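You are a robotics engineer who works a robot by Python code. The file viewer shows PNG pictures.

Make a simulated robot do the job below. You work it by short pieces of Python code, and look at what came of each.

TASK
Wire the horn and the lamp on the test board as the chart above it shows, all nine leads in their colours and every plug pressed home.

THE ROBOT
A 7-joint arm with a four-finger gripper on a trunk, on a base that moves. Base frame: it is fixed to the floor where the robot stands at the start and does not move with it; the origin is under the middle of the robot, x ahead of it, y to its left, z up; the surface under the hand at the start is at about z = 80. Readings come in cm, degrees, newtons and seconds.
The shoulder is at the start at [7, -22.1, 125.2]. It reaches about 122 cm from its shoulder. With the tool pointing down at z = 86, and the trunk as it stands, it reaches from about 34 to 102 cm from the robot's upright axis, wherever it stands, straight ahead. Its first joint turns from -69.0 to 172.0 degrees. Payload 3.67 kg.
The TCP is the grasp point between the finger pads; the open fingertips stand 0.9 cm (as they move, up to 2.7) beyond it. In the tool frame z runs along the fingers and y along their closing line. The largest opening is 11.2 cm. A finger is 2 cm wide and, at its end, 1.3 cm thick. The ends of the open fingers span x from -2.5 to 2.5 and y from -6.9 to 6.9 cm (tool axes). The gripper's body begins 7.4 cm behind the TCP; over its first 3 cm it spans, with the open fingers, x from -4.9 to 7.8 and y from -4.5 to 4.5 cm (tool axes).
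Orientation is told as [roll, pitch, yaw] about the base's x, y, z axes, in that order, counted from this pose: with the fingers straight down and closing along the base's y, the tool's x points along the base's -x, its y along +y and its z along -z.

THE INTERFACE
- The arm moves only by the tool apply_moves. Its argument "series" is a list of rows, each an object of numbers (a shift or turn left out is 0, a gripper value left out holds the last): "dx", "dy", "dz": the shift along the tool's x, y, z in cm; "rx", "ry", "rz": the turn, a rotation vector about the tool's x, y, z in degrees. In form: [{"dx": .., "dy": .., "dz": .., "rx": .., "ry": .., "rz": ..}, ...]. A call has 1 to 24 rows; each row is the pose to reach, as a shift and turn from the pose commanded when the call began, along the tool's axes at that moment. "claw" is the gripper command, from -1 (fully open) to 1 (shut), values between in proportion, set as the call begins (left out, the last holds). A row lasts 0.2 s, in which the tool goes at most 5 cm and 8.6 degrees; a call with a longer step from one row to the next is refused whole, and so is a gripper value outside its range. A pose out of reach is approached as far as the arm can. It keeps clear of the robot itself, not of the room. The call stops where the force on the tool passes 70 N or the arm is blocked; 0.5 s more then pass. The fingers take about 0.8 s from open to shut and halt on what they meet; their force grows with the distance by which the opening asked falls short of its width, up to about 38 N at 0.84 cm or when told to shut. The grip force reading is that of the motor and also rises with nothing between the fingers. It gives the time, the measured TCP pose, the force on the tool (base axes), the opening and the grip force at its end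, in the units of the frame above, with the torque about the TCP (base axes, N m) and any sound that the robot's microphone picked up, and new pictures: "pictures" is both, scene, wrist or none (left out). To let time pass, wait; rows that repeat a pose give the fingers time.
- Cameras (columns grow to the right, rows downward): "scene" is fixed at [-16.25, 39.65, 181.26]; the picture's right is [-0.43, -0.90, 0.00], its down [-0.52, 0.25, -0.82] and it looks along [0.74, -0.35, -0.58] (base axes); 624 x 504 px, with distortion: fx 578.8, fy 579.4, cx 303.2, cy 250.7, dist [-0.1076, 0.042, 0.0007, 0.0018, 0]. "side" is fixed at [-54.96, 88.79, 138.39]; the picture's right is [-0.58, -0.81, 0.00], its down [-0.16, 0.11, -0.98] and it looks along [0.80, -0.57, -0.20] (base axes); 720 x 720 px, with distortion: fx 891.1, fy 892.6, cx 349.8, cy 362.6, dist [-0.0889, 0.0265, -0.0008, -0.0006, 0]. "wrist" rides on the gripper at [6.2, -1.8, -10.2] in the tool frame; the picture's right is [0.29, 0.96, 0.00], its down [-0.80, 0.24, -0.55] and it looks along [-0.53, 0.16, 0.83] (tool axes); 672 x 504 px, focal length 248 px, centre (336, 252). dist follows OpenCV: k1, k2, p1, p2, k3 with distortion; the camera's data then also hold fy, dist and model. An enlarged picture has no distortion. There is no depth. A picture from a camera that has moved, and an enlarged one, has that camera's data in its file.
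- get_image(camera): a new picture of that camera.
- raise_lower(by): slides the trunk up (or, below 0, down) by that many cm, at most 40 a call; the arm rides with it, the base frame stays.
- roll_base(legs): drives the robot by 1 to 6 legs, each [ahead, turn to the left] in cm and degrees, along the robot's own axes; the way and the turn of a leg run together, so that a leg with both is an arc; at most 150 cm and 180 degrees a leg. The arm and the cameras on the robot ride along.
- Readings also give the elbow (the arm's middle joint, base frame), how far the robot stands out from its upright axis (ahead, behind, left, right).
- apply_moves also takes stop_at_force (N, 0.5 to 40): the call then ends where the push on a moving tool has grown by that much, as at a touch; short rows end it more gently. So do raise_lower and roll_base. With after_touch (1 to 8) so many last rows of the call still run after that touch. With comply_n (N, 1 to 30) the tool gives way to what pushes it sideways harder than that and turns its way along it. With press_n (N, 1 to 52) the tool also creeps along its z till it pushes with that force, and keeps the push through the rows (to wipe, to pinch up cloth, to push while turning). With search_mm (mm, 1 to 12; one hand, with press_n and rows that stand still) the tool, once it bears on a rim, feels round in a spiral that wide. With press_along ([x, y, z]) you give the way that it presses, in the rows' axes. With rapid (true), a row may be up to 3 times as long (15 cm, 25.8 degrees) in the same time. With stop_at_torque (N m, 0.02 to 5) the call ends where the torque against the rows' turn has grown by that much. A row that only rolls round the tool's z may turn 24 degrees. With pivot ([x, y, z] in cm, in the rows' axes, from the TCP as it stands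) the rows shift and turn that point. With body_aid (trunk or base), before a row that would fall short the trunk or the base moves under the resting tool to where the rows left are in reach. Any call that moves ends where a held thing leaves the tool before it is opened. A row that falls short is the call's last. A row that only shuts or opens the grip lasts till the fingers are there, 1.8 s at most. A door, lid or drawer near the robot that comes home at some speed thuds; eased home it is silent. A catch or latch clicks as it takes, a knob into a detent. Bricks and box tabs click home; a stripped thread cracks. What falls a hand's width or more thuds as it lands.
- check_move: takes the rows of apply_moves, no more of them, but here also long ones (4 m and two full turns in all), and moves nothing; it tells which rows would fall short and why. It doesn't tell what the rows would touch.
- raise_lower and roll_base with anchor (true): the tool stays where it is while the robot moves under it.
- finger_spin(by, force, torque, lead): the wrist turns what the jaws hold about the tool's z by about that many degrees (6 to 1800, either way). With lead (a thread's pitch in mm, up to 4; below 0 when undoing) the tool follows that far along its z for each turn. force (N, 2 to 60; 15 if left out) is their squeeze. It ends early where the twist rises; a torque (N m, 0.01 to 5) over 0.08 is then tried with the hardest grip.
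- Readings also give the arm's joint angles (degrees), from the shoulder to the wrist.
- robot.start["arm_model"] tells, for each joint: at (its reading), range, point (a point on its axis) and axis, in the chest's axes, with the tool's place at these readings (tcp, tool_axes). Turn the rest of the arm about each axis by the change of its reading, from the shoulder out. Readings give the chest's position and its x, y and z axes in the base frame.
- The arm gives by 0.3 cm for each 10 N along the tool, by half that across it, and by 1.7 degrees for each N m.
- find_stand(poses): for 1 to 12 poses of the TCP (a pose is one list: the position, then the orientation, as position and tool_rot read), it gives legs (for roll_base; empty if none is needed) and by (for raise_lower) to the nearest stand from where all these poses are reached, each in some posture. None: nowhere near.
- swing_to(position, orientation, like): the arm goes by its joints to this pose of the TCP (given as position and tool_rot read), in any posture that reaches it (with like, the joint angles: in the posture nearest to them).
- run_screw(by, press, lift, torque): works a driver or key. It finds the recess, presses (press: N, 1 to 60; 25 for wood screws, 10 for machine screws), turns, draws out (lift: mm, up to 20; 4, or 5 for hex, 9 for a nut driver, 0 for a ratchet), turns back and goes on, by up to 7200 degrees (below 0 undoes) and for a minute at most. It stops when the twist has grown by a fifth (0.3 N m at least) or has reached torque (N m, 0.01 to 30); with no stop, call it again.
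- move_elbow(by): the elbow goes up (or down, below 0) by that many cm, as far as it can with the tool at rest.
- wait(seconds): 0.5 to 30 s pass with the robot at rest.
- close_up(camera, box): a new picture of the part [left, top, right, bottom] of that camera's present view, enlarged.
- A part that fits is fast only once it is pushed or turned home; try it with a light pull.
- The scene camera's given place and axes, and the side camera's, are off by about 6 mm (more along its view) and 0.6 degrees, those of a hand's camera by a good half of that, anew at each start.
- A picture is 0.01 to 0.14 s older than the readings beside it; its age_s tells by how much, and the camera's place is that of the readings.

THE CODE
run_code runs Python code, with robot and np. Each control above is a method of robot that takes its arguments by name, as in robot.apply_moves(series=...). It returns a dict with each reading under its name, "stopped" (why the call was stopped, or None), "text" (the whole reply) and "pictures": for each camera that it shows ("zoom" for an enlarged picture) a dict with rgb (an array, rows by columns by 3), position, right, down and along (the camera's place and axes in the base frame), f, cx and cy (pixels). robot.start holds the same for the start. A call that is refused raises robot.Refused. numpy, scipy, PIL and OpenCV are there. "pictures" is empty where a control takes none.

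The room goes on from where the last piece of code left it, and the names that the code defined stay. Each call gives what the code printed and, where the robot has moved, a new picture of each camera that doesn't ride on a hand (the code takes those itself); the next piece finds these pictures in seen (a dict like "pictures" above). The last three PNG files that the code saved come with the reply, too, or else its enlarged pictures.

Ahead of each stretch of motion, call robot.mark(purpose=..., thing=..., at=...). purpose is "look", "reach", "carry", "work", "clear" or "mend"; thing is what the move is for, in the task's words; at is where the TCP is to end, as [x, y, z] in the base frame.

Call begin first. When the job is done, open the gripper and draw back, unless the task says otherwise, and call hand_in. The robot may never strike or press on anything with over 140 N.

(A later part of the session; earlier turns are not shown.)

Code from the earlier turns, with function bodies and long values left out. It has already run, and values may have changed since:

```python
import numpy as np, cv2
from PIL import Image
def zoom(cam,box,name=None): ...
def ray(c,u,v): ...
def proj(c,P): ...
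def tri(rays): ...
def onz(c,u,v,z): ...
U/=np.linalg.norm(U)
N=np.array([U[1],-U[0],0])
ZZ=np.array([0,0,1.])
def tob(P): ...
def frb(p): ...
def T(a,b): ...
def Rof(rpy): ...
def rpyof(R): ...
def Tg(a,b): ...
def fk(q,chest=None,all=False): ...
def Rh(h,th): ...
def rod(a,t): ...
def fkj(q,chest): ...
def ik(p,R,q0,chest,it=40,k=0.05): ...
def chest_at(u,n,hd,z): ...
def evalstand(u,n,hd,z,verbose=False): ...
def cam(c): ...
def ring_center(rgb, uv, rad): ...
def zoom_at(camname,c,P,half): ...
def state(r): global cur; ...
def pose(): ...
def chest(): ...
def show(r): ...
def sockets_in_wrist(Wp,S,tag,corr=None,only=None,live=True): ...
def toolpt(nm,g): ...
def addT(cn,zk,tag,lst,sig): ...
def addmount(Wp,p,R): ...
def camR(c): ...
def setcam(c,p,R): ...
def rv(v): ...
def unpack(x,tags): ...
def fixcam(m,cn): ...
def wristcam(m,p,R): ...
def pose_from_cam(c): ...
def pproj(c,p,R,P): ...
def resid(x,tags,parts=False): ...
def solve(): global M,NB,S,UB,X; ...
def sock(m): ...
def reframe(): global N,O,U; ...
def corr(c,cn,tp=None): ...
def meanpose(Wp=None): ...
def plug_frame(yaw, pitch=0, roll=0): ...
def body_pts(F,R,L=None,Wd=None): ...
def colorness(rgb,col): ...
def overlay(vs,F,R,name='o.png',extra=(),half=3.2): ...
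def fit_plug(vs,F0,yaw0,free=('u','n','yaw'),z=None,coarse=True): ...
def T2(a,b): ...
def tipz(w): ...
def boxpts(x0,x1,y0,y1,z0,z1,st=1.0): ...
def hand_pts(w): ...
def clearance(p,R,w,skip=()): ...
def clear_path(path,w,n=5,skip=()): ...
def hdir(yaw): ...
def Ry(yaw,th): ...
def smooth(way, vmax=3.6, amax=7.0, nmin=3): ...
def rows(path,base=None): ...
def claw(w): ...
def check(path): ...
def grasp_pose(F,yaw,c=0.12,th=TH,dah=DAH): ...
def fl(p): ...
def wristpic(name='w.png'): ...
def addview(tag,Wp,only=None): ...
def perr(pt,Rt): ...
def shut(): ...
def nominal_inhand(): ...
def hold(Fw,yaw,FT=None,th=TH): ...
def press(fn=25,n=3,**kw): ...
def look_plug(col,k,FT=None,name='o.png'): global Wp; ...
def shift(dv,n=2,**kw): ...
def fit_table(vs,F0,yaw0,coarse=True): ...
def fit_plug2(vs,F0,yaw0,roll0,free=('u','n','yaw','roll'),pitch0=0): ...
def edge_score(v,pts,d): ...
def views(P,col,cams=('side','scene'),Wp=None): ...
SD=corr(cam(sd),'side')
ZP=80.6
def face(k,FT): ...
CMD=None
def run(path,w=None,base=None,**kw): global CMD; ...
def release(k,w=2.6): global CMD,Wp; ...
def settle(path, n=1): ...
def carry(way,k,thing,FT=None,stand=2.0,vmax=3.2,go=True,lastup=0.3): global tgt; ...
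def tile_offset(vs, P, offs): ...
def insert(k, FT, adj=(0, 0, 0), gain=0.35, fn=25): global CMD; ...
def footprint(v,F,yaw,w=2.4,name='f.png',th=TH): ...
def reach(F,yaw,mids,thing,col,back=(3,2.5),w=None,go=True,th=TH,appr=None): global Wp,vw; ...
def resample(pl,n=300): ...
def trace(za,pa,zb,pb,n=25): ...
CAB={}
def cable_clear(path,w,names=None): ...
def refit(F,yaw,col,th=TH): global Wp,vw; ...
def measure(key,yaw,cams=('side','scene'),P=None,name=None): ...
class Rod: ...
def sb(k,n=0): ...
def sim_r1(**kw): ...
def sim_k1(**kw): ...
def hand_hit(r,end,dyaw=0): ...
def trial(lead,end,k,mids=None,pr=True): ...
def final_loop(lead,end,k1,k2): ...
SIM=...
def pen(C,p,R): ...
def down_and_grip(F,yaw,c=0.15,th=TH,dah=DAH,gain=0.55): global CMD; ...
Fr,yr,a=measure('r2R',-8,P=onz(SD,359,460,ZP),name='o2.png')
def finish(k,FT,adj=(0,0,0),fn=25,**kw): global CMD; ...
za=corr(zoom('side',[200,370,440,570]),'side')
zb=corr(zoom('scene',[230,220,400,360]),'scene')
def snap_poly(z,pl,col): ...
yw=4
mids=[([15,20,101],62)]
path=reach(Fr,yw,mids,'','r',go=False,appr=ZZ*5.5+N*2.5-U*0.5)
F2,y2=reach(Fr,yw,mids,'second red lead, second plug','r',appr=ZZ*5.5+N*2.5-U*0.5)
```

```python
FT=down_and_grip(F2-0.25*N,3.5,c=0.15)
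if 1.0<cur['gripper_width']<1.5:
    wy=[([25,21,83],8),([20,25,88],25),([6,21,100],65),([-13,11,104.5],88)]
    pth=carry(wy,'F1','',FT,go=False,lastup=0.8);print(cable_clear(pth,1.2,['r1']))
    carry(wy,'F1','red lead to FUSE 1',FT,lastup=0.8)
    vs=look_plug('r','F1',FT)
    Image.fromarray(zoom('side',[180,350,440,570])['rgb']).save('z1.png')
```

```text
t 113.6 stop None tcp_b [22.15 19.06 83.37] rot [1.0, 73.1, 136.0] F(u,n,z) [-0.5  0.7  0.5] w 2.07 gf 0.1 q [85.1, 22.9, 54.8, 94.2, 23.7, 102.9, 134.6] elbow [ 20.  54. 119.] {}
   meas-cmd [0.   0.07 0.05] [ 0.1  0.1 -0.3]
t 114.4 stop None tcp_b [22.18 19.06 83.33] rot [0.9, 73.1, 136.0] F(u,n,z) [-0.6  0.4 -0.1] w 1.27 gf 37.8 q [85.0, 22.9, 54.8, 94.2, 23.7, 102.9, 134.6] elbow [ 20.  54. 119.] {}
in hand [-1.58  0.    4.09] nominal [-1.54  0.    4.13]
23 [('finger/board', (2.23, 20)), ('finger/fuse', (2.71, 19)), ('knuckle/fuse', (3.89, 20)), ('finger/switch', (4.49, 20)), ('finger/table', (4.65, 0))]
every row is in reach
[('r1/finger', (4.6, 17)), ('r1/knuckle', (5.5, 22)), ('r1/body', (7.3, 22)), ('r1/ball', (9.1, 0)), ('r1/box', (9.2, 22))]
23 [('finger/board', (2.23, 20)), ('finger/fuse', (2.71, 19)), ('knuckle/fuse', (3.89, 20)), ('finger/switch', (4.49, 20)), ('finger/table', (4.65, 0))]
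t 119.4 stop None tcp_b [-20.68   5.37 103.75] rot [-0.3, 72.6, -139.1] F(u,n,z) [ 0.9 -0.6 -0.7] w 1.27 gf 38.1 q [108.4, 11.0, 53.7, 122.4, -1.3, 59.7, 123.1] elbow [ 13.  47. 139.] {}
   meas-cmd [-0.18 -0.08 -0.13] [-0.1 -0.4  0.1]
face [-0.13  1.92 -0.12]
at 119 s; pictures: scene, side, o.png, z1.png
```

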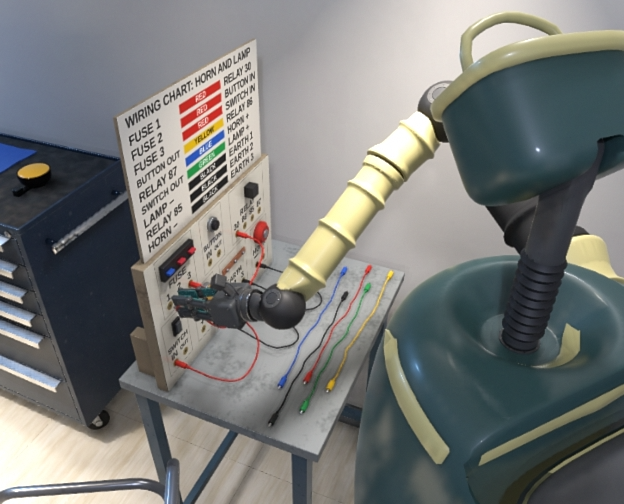

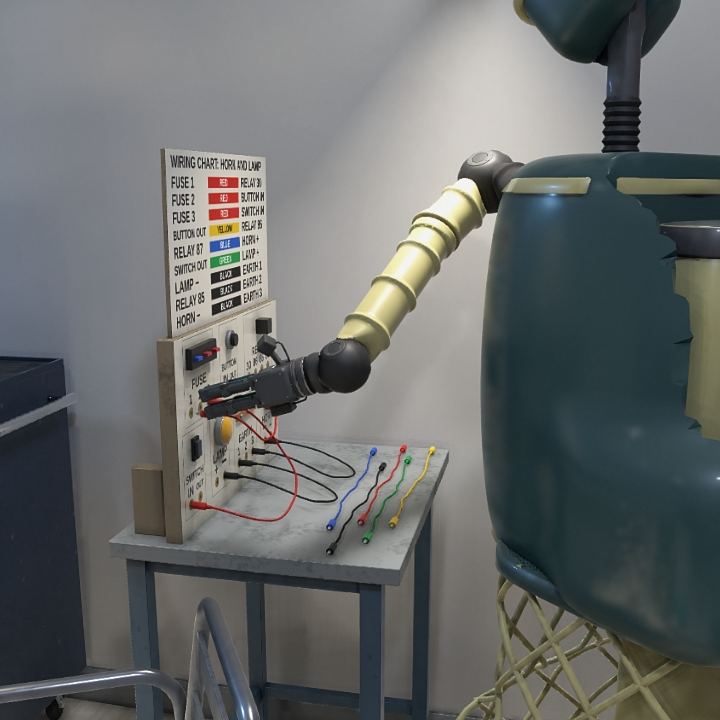

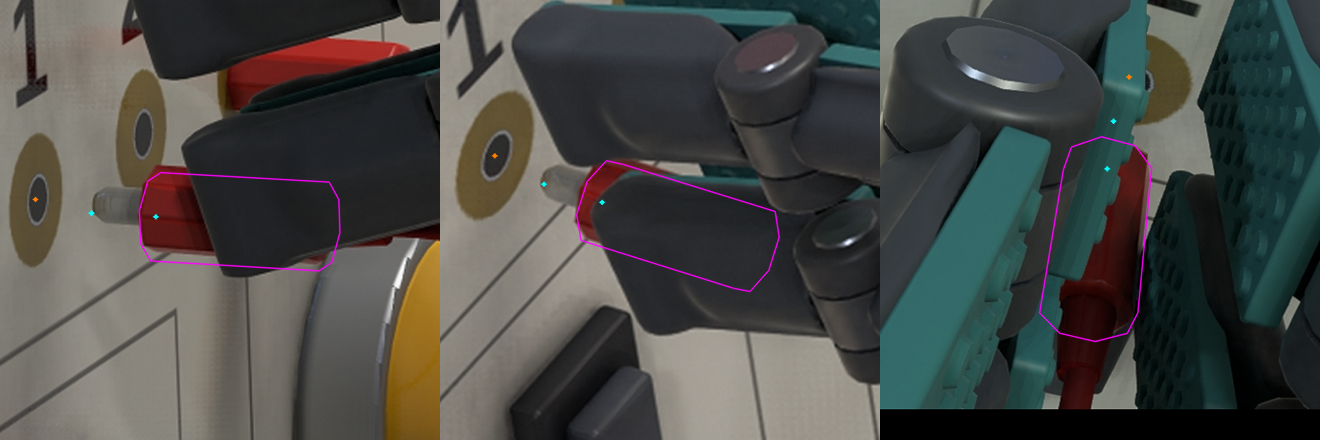

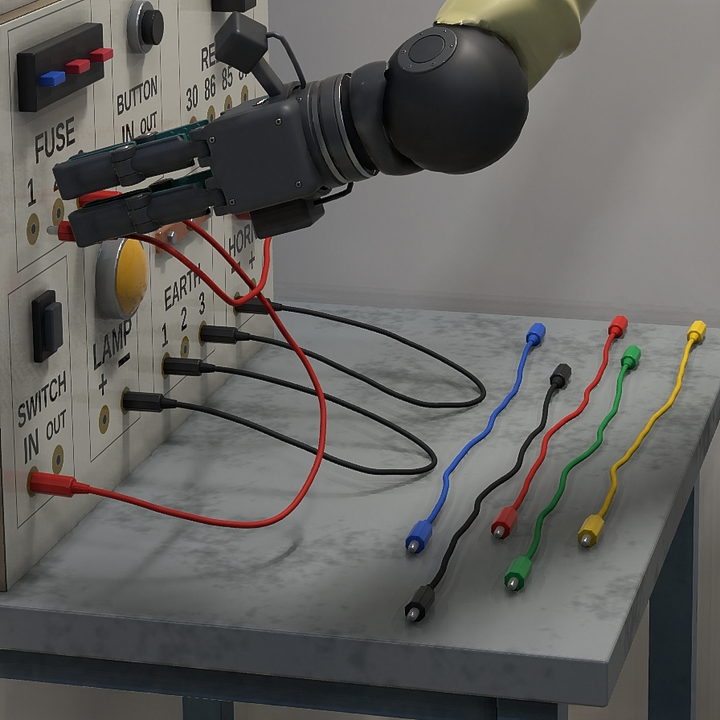

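```python
o=tile_offset(vs,S['F1']+N,[(-1,-8),(-3,-3)]);print(o.round(2))
ok=insert('F1',FT,adj=o,gain=0.6);print(ok)
vs=look_plug('r','F1',FT)
FgR,ygR,b=measure('gR',0);FbR,ybR,c=measure('bR',0);FkR,ykR,d_=measure('k3R',0)
Image.fromarray(np.concatenate([b,c,d_],0)).save('o2.png')
```

```text
[-0.09  0.03  0.14]
t 121.0 stop None tcp_b [-20.52   4.04 103.69] rot [-0.4, 72.3, -139.2] F(u,n,z) [-0.8  5.4 -0.1] w 1.27 gf 37.8 q [108.2, 10.4, 54.0, 120.5, -0.6, 58.1, 122.8] elbow [ 12.  46. 139.] {}
   meas-cmd [-0.2   0.22 -0.11] [-0.1 -0.7  0.2]
face [-0.11  0.65 -0.09]
t 122.0 stop None tcp_b [-20.47   3.36 103.73] rot [-0.3, 71.8, -139.3] F(u,n,z) [ 1.4 16.1  0.9] w 1.27 gf 37.8 q [108.3, 10.0, 54.1, 119.6, 0.1, 57.2, 122.6] elbow [ 12.  46. 139.] {}
['mean force: [-7.79, -7.69, 0.28]', 'heard: snap']
face [-0.05  0.   -0.08]
t 122.9 stop None tcp_b [-20.5    3.42 103.7 ] rot [-0.6, 73.0, -139.2] F(u,n,z) [-2.3 -6.4  0.9] w 1.27 gf 37.7 q [107.6, 10.5, 54.2, 119.9, -1.5, 58.2, 122.8] elbow [ 12.  46. 138.] {}
{'mean force': [3.72, 5.46, 0.38]}
pull -6.4 face [-0.1   0.   -0.04]
True
face [-0.01  0.04 -0.25]
gR {'u': 27.52, 'n': 29.5, 'dz': 0.0, 'yaw': 1.04, 'pitch': 0.0, 'roll': -3.73, 'z': 80.61} 0.42
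bR {'u': 31.98, 'n': 21.0, 'dz': 0.0, 'yaw': 2.27, 'pitch': 0.0, 'roll': -1.44, 'z': 80.61} 0.52
k3R {'u': 21.68, 'n': 25.03, 'dz': 0.0, 'yaw': 1.21, 'pitch': 0.0, 'roll': -3.45, 'z': 80.61} 0.46
at 123 s; pictures: scene, side, o.png, o2.png
```

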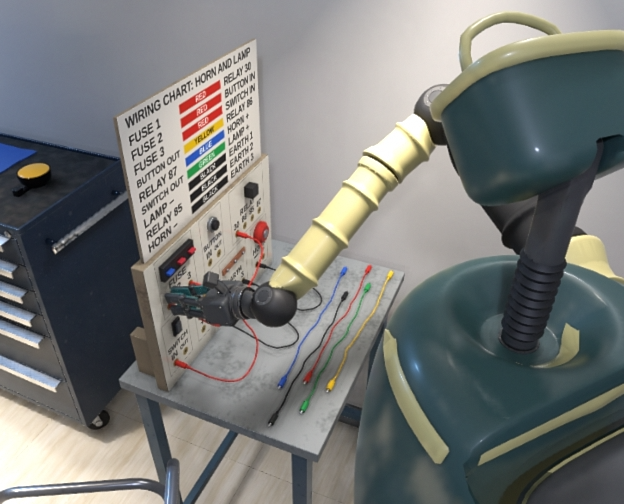

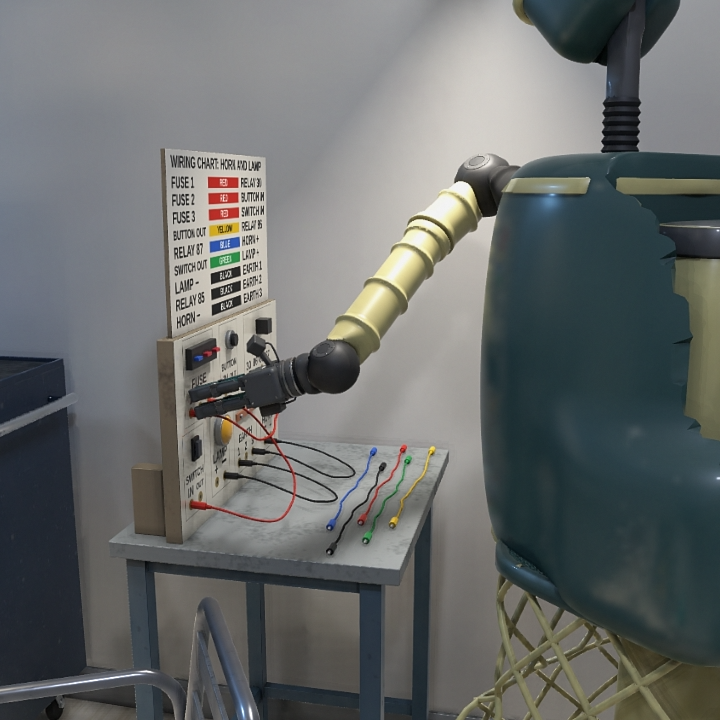

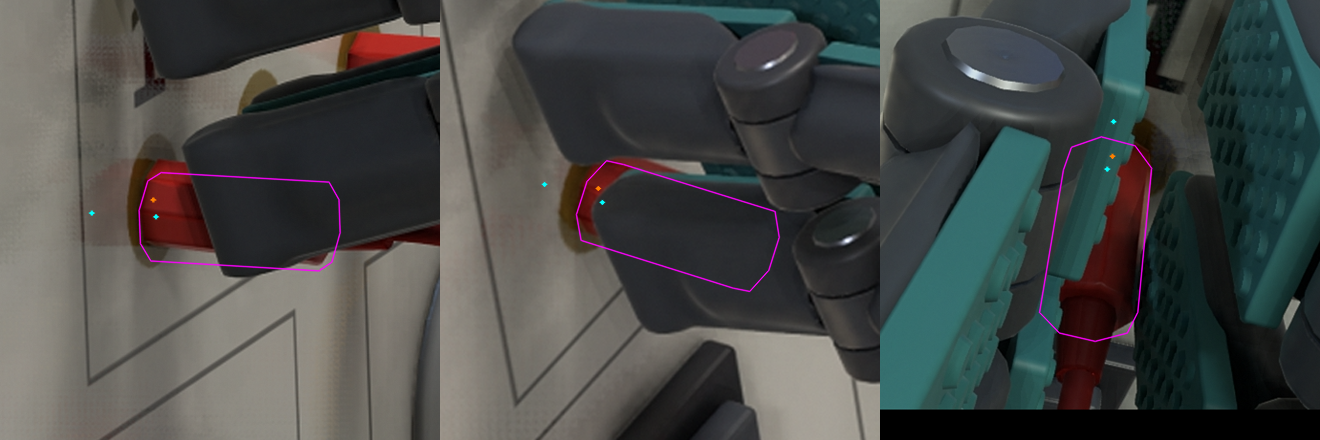

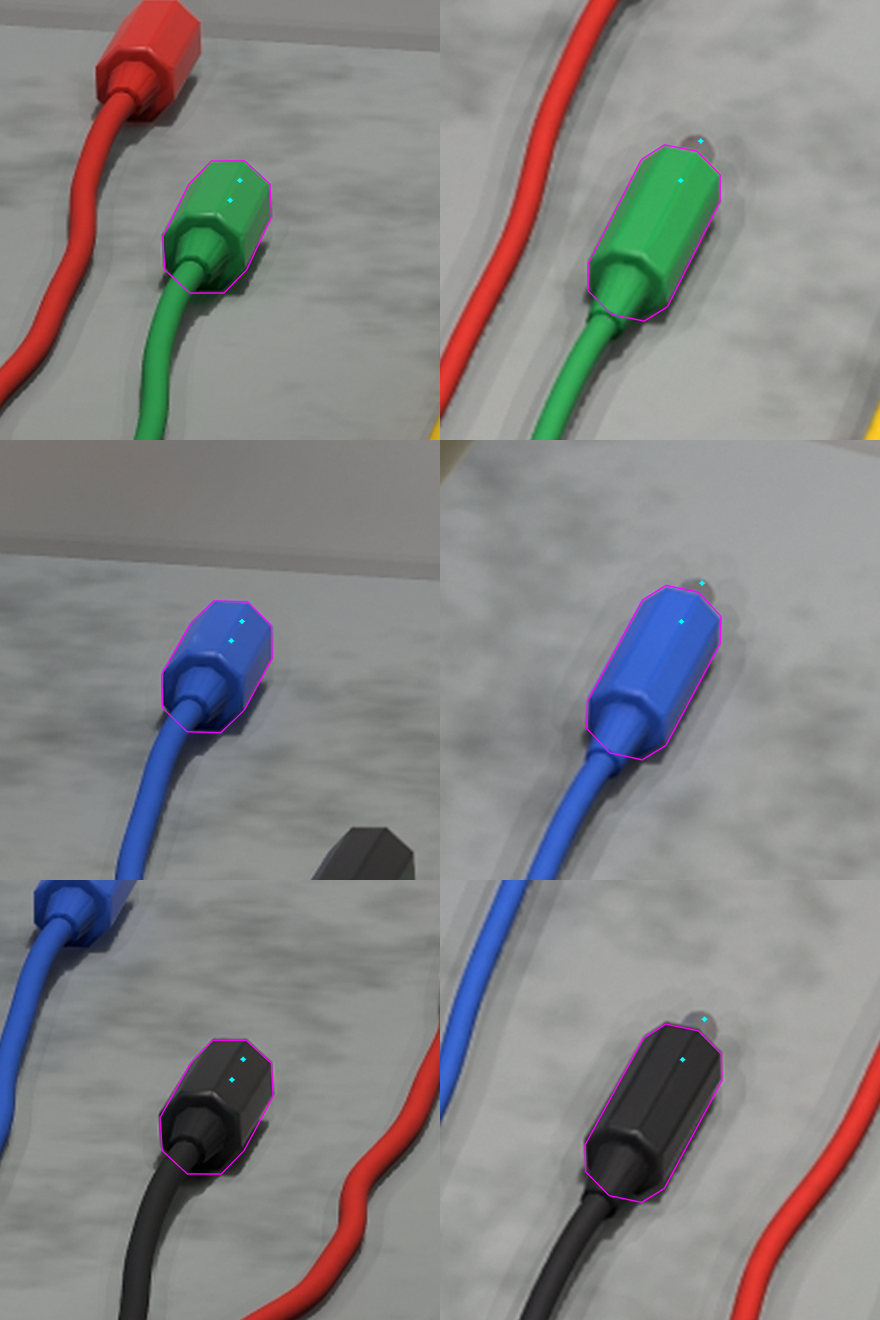

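```python
CAB['r2']=SIM['F1R30']
release('F1',2.5)
mids=[([0,19,104],70),([20,22,93],28)]
path=reach(FbR,ybR,mids,'','b',go=False);print(cable_clear(path[2:],2.5))
```

```text
t 123.8 stop None tcp_b [-20.29   3.56 103.66] rot [-0.4, 72.7, -138.8] F(u,n,z) [-0.3  1.4  1. ] w 2.47 gf 0.0 q [107.7, 10.5, 54.2, 120.0, -1.3, 58.0, 122.7] elbow [ 13.  46. 139.] {}
24 [('finger/table', (1.74, 21)), ('finger/fuse', (2.16, 0)), ('finger/plugF1', (2.74, 0)), ('knuckle/table', (2.87, 21)), ('box/table', (2.97, 21))]
every row is in reach
[('r2/finger', (2.0, 0)), ('r1/finger', (2.9, 1)), ('r2/knuckle', (4.8, 0)), ('r1/knuckle', (5.5, 0)), ('r2/ball', (6.9, 17))]
at 124 s; pictures: scene, side
```

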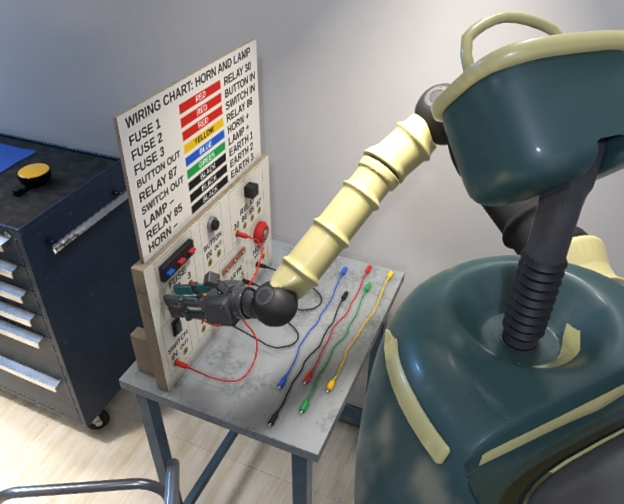

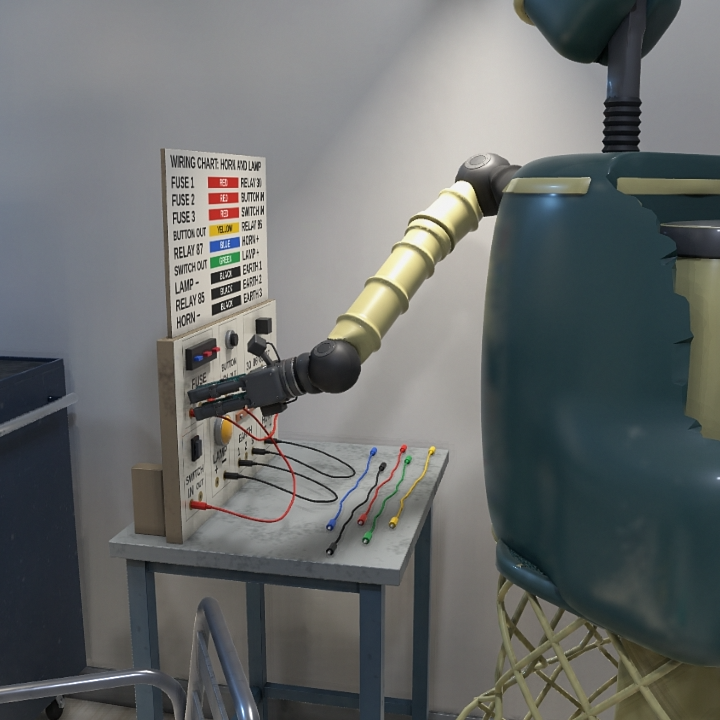

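```python
F2,y2=reach(FbR,ybR,mids,'blue lead','b')
```

```text
24 [('finger/table', (1.74, 21)), ('finger/fuse', (2.16, 0)), ('finger/plugF1', (2.74, 0)), ('knuckle/table', (2.87, 21)), ('box/table', (2.97, 21))]
t 129.0 stop None tcp_b [28.44 21.27 84.99] rot [0.4, 72.9, 133.9] F(u,n,z) [ 0.3 -0.4  0.4] w 2.47 gf 0.1 q [88.6, 26.7, 51.7, 93.8, 24.9, 98.1, 134.6] elbow [ 22.  57. 122.] {}
   meas-cmd [-0.04  0.14  0.08] [-0.1 -0.1 -0.1]
{'u': 31.91, 'n': 20.93, 'dz': 0.0, 'yaw': 1.73, 'pitch': 0.0, 'roll': -3.74, 'z': 80.61} 0.57 moved [-0.06 -0.06  0.01]
at 129 s; pictures: scene, side, w.png, o.png
```

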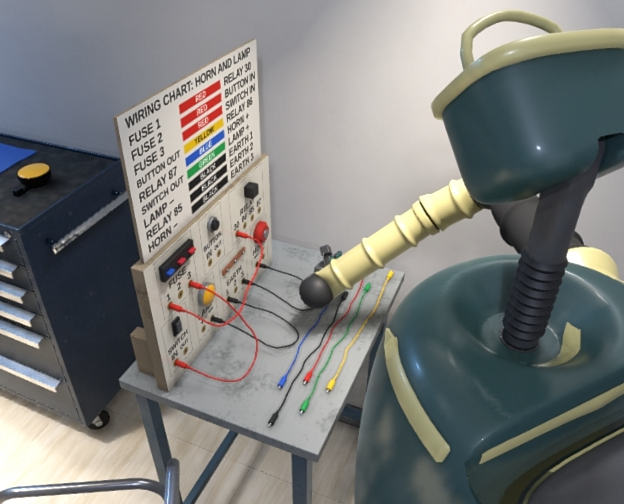

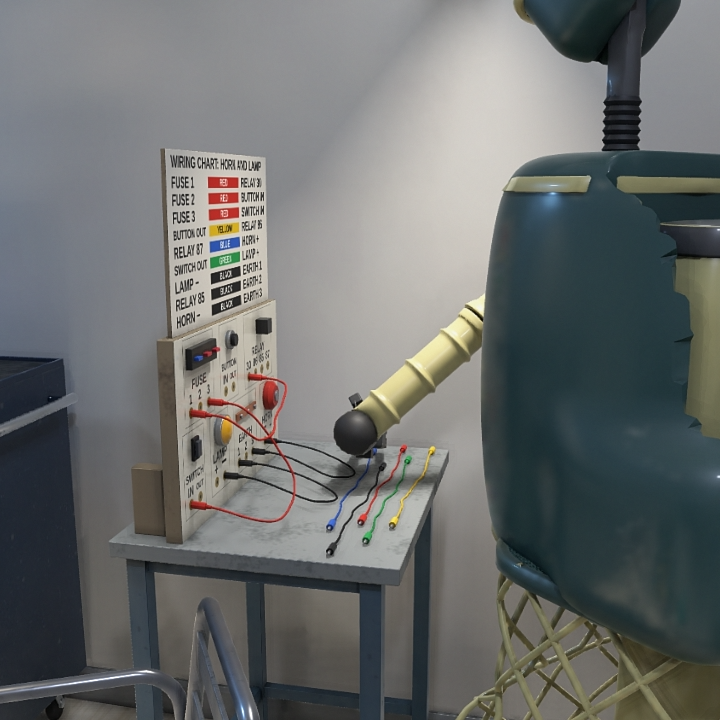

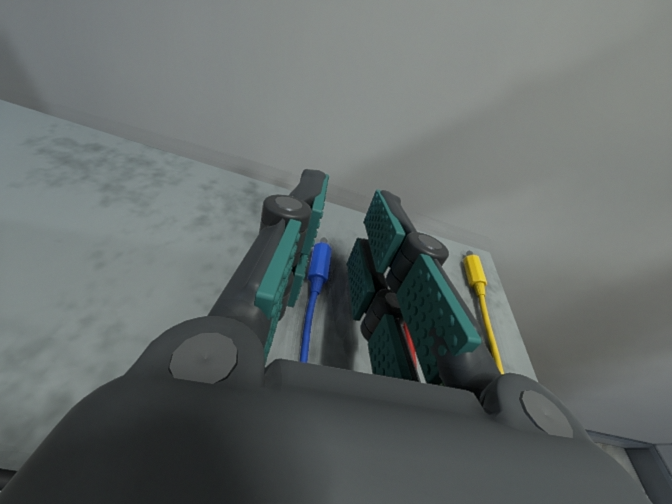

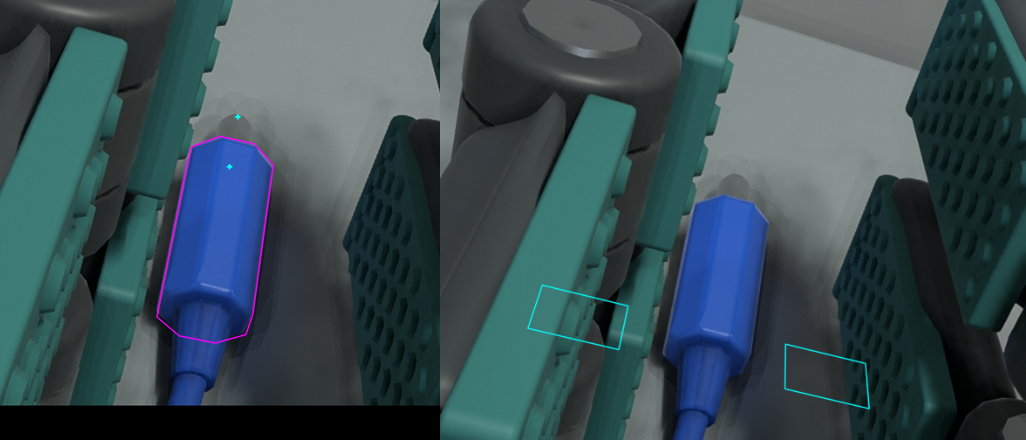

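```python
wy=[([31,21,84],6),([26.5,17,90],42),([22.6,9,88.5],80)]
trial('b',1,'H+',mids=wy[1:])
FT=down_and_grip(F2,y2,c=0.15)
if 1.0<cur['gripper_width']<1.5:
    carry(wy,'H+','blue lead to HORN +',FT,lastup=0.8)
    vs=look_plug('b','H+',FT)
    Image.fromarray(zoom('side',[200,370,440,570])['rgb']).save('z1.png')
```

```text
b R H+ (array([-13.7,  22.7,  80.6]), 194, 1) {'body': np.float64(2.1), 'box': np.float64(0.9), 'ball': np.float64(4.5), 'ballpos': [10.0, 17.0]}
t 129.9 stop None tcp_b [28.34 20.95 83.33] rot [0.3, 73.0, 133.4] F(u,n,z) [-0.3  0.1  0.3] w 2.47 gf 0.0 q [87.1, 25.8, 51.8, 91.9, 24.8, 97.9, 135.2] elbow [ 21.  56. 120.] {}
   meas-cmd [-0.13 -0.01  0.02] [ 0.   0.  -0.1]
t 130.5 stop None tcp_b [28.37 20.99 83.47] rot [0.2, 73.0, 133.3] F(u,n,z) [-0.3  0.4  0.3] w 1.31 gf 37.7 q [87.2, 25.8, 51.8, 92.0, 24.8, 97.9, 135.2] elbow [ 21.  56. 121.] {}
in hand [-1.67  0.    4.18] nominal [-1.54  0.    4.13]
18 [('finger/horn', (1.4, 13)), ('finger/plugH-', (1.51, 15)), ('finger/board', (2.29, 15)), ('knuckle/horn', (3.69, 15)), ('knuckle/plugH-', (4.04, 15))]
t 134.6 stop None tcp_b [22.02  5.68 88.31] rot [0.6, 73.0, -138.3] F(u,n,z) [ 0.6  0.2 -0.1] w 1.31 gf 38.0 q [88.3, 38.4, 57.0, 88.7, -60.5, 19.3, 153.9] elbow [ 25.  67. 122.] {}
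   meas-cmd [0.   0.17 0.01] [-0.3  0.  -0.1]
face [0.   2.14 0.08]
at 135 s; pictures: scene, side, o.png, z1.png
```

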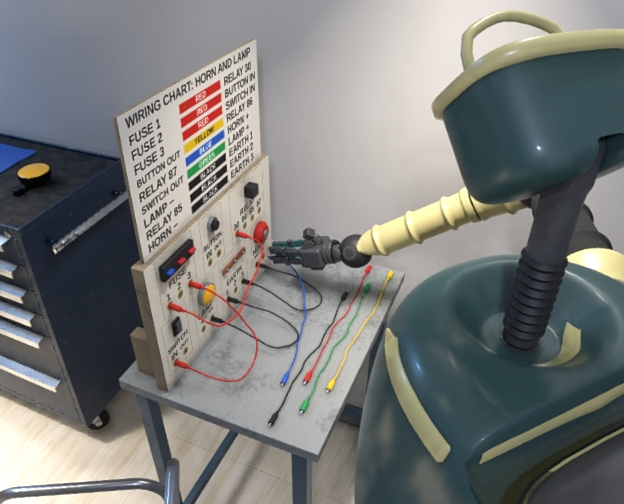

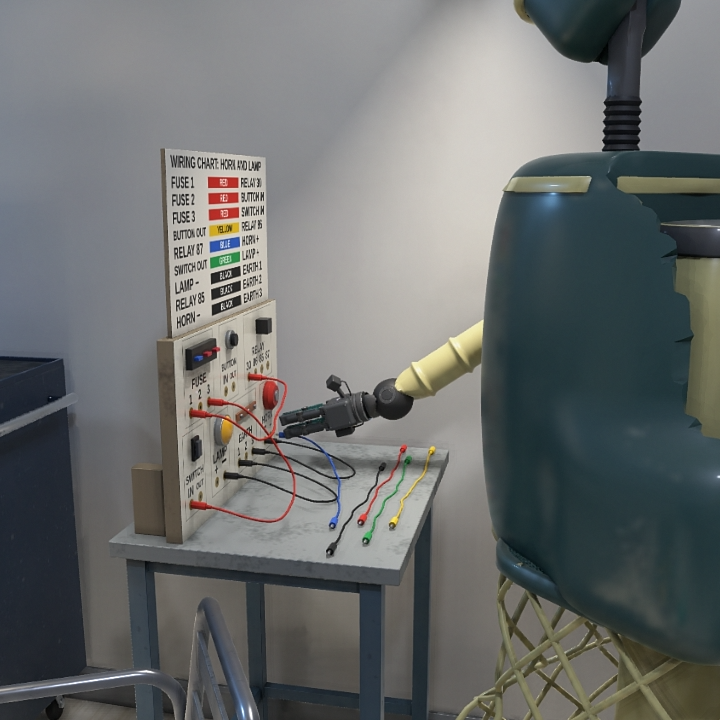

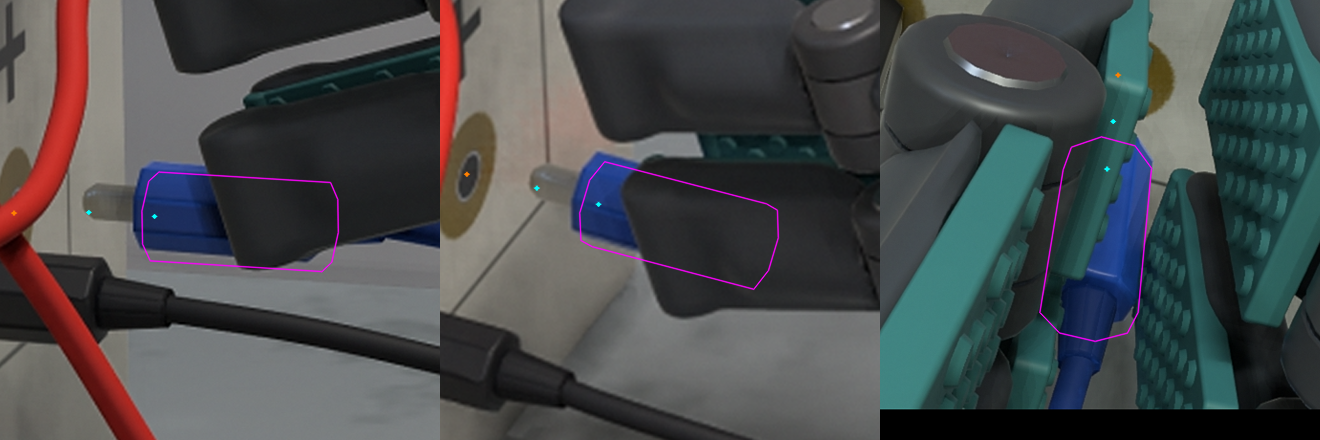

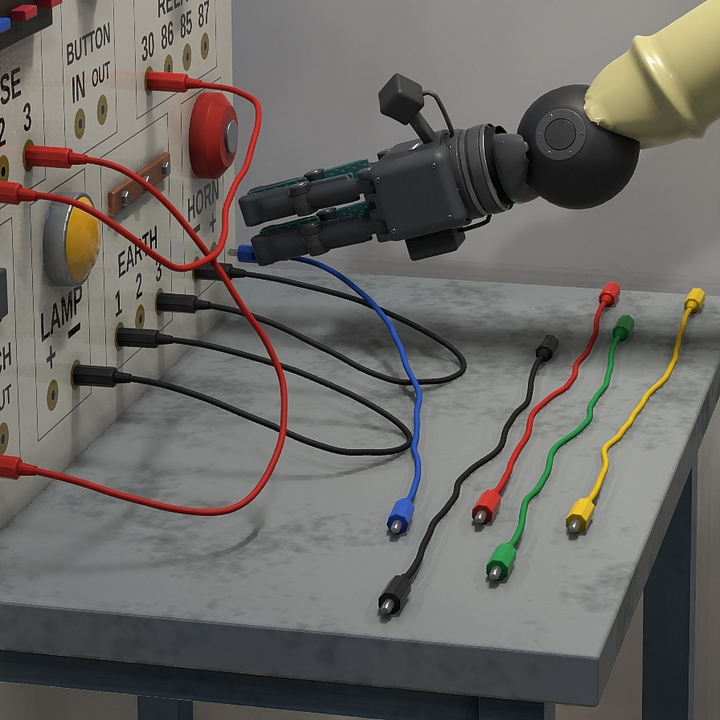

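```python
o=tile_offset(vs,S['H+']+N,[(-7,-11),(-7,-9)]);print(o.round(2))
ok=insert('H+',FT,adj=o,gain=0.6);print(ok)
vs=look_plug('b','H+',FT)
Fb,yb,a=measure('bL',192,P=onz(SD,333,522,ZP),name='o2.png')
```

```text
[-0.05 -0.09  0.17]
t 136.6 stop stopped in row 6: the force on the tool changed by as much as was asked; the commanded pose now lies on the row's line, as far along as the tool got tcp_b [21.95  4.12 88.13] rot [0.7, 72.6, -138.3] F(u,n,z) [1.6 2.4 0.1] w 1.31 gf 38.2 q [87.9, 36.8, 57.3, 86.7, -59.9, 18.6, 154.1] elbow [ 24.  65. 122.] {}
   meas-cmd [-0.12  0.26  0.05] [-0.4 -0.4 -0.1]
face [-0.08  0.55 -0.02]
t 137.7 stop None tcp_b [22.04  3.72 88.08] rot [-0.2, 72.3, -138.6] F(u,n,z) [-0.2 13.4  1.2] w 1.31 gf 37.8 q [87.3, 36.4, 58.3, 85.7, -61.4, 17.4, 155.4] elbow [ 24.  64. 121.] {}
['mean force: [-7.43, -7.1, 0.39]', 'heard: snap']
face [-0.04  0.16 -0.09]
t 138.6 stop None tcp_b [21.93  3.78 88.22] rot [0.7, 73.1, -138.2] F(u,n,z) [ 2.6 -5.2 -1.5] w 1.31 gf 37.6 q [87.3, 36.6, 58.1, 86.2, -60.8, 18.6, 154.5] elbow [ 25.  65. 121.] {}
{'mean force': [3.94, -0.58, -1.09]}
pull -2.6 face [-0.11  0.19  0.1 ]
True
face [-0.06  0.24 -0.12]
bL {'u': -13.01, 'n': 22.69, 'dz': 0.0, 'yaw': 184.99, 'pitch': 0.0, 'roll': -17.5, 'z': 80.65} 0.55
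at 139 s; pictures: scene, side, o.png, o2.png
```

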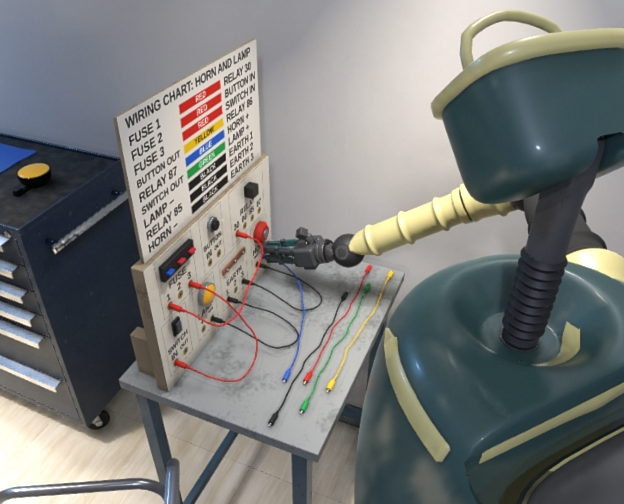

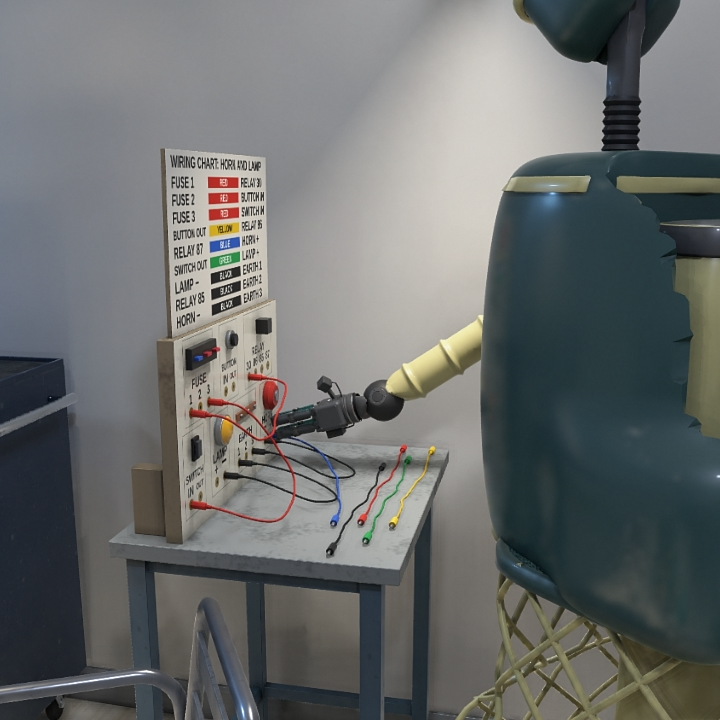

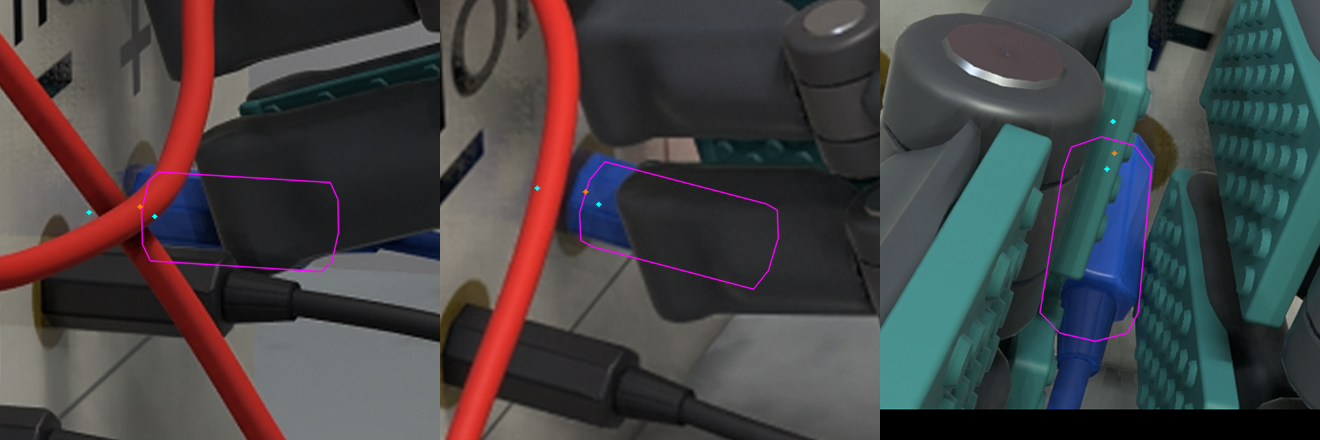

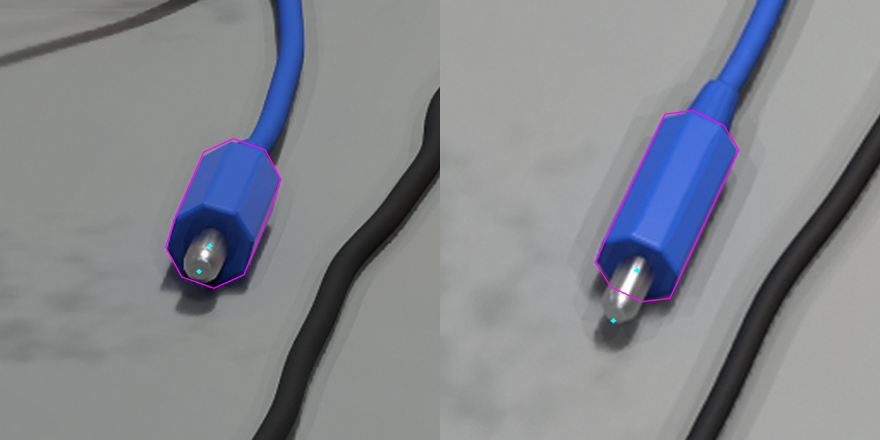

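```python
release('H+',2.15)
mids=[([13,17,94],115),([0,23,90],162)]
path=reach(Fb,yb,mids,'','b',go=False);print(cable_clear(path[2:],2.15))
```

```text
t 139.7 stop None tcp_b [21.94  3.59 88.07] rot [0.5, 73.0, -138.3] F(u,n,z) [0.5 0.  0. ] w 2.14 gf 0.1 q [87.2, 36.4, 58.3, 86.0, -60.9, 18.5, 154.6] elbow [ 24.  65. 121.] {}
21 [('finger/table', (1.74, 18)), ('finger/horn', (2.71, 0)), ('knuckle/table', (2.87, 18)), ('box/table', (2.97, 18)), ('finger/plugH+', (3.95, 0))]
every row is in reach
[('r1/finger', (3.0, 15)), ('r1/knuckle', (4.3, 16)), ('r2/body', (5.9, 15)), ('r2/knuckle', (6.7, 14)), ('r2/finger', (7.2, 3))]
at 140 s; pictures: scene, side
```

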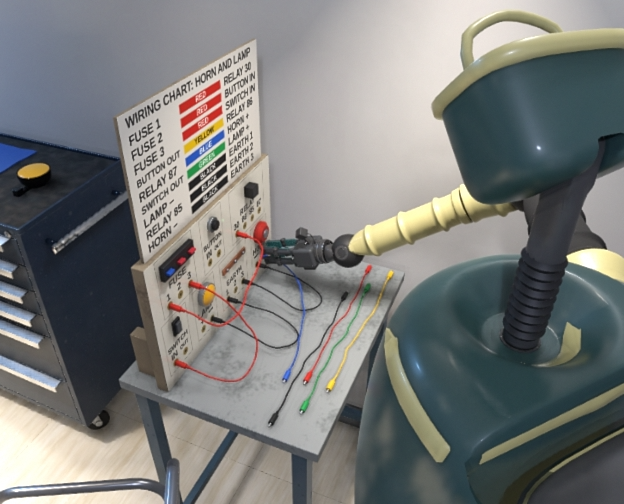

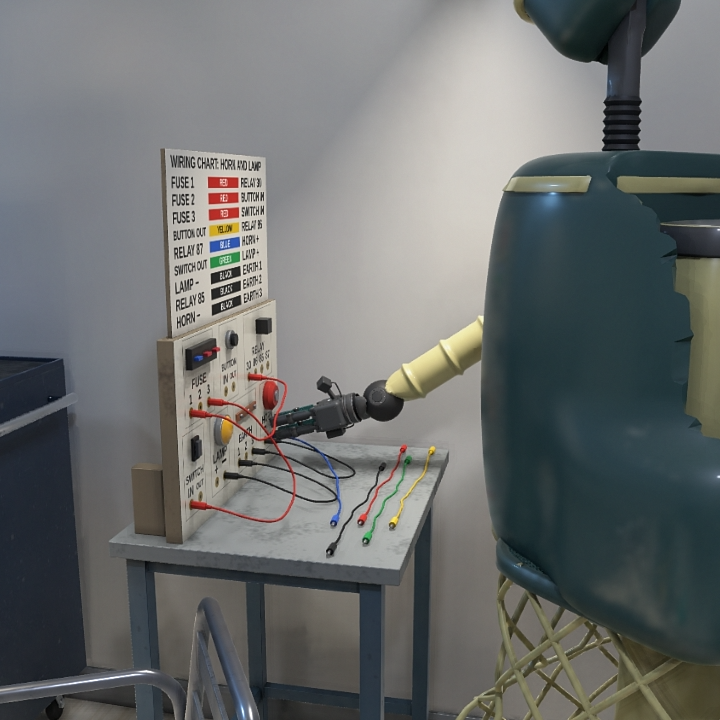

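```python
F2,y2=reach(Fb,yb,mids,'blue lead, second plug','b')
```

```text
21 [('finger/table', (1.74, 18)), ('finger/horn', (2.71, 0)), ('knuckle/table', (2.87, 18)), ('box/table', (2.97, 18)), ('finger/plugH+', (3.95, 0))]
t 145.3 stop None tcp_b [-9.45 22.54 85.05] rot [-0.9, 73.0, -44.4] F(u,n,z) [-0.  -0.4  0. ] w 2.14 gf 0.1 q [51.4, 32.6, 108.4, 88.3, -48.3, -83.2, 87.0] elbow [17. 68. 97.] {}
   meas-cmd [0.08 0.15 0.14] [0.2 0.  0.2]
{'u': -12.94, 'n': 22.63, 'dz': 0.0, 'yaw': 184.57, 'pitch': 0.0, 'roll': -11.49, 'z': 80.64} 0.65 moved [ 0.07 -0.06 -0.01]
at 145 s; pictures: scene, side, w.png, o.png
```

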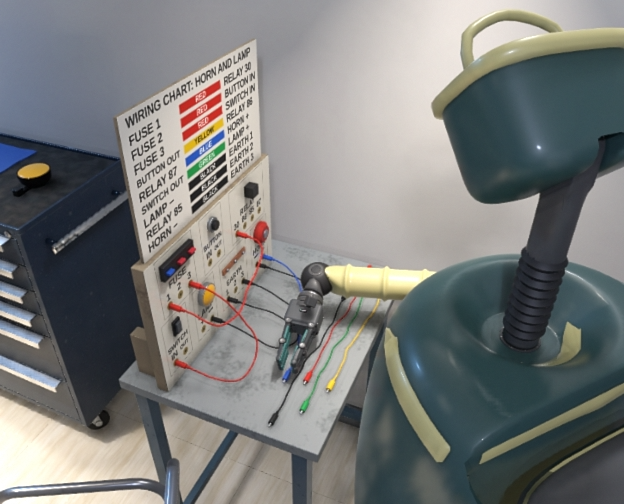

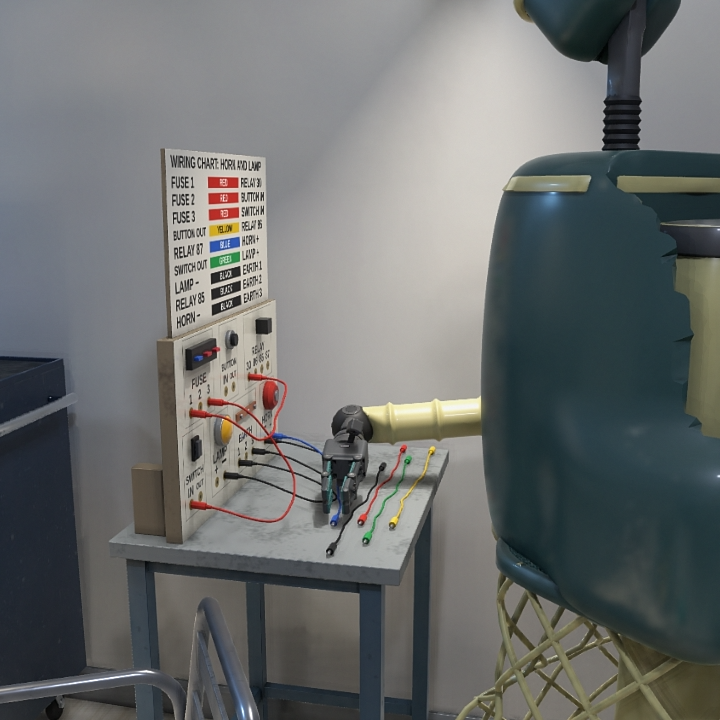

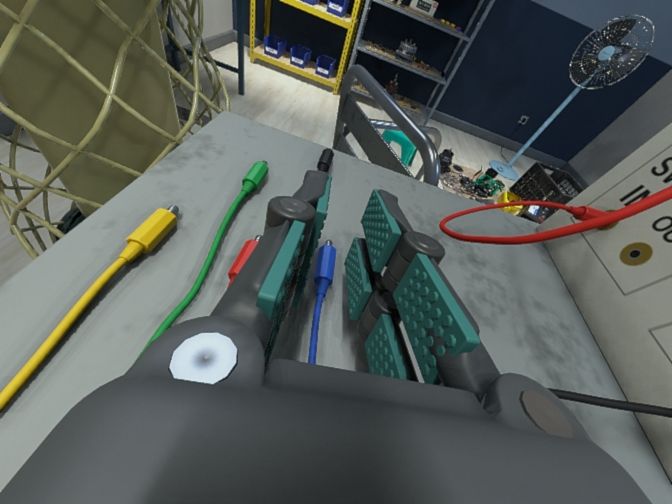

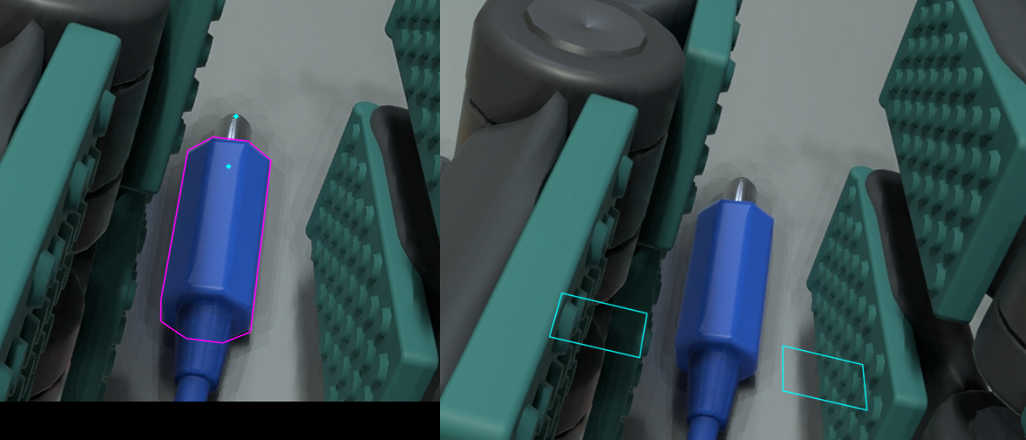

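```python
FT=down_and_grip(F2-0.15*N,y2,c=0.15)
if 1.0<cur['gripper_width']<1.5:
    wy=[([-11,22.8,84],180),([3,20,96],140),([17,12,102],100)]
    pth=carry(wy,'R87','',FT,go=False,lastup=0.2);print(cable_clear(pth,1.2))
    carry(wy,'R87','blue lead to RELAY 87',FT,lastup=0.2)
    vs=look_plug('b','R87',FT)
    Image.fromarray(zoom('side',[200,350,440,570])['rgb']).save('z1.png')
```

```text
t 146.4 stop None tcp_b [-9.5  22.29 83.44] rot [-0.9, 73.0, -44.6] F(u,n,z) [-0.3 -0.1  2.6] w 2.14 gf 0.7 q [51.2, 31.9, 107.6, 86.6, -48.4, -83.3, 85.6] elbow [17. 67. 97.] {}
   meas-cmd [-0.    0.13  0.16] [0.4 0.  0.1]
t 146.9 stop None tcp_b [-9.46 22.31 83.44] rot [-1.2, 73.0, -45.3] F(u,n,z) [ 0.6 -0.   1.4] w 1.3 gf 37.8 q [51.1, 32.1, 107.6, 86.8, -48.3, -82.8, 85.8] elbow [17. 68. 98.] {}
in hand [-1.65  0.    4.19] nominal [-1.54  0.    4.13]
20 [('finger/board', (2.32, 17)), ('finger/horn', (2.88, 17)), ('finger/relay', (3.37, 17)), ('knuckle/relay', (4.04, 17)), ('finger/table', (5.58, 0))]
every row is in reach
[('r1/finger', (4.1, 0)), ('r1/knuckle', (5.5, 0)), ('r2/body', (7.7, 1)), ('r2/finger', (7.9, 5)), ('r2/knuckle', (8.3, 2))]
20 [('finger/board', (2.32, 17)), ('finger/horn', (2.88, 17)), ('finger/relay', (3.37, 17)), ('knuckle/relay', (4.04, 17)), ('finger/table', (5.58, 0))]
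t 153.1 stop None tcp_b [ 21.08   5.52 103.98] rot [-0.5, 73.2, -138.6] F(u,n,z) [ 0.6 -0.3 -0.6] w 1.3 gf 37.5 q [41.1, 30.6, 146.7, 97.1, -123.0, -41.9, 172.1] elbow [14. 71. 93.] {}
   meas-cmd [ 0.08 -0.01  0.  ] [ 0.6  0.2 -0. ]
face [0.04 1.98 0.06]
at 153 s; pictures: scene, side, o.png, z1.png
```

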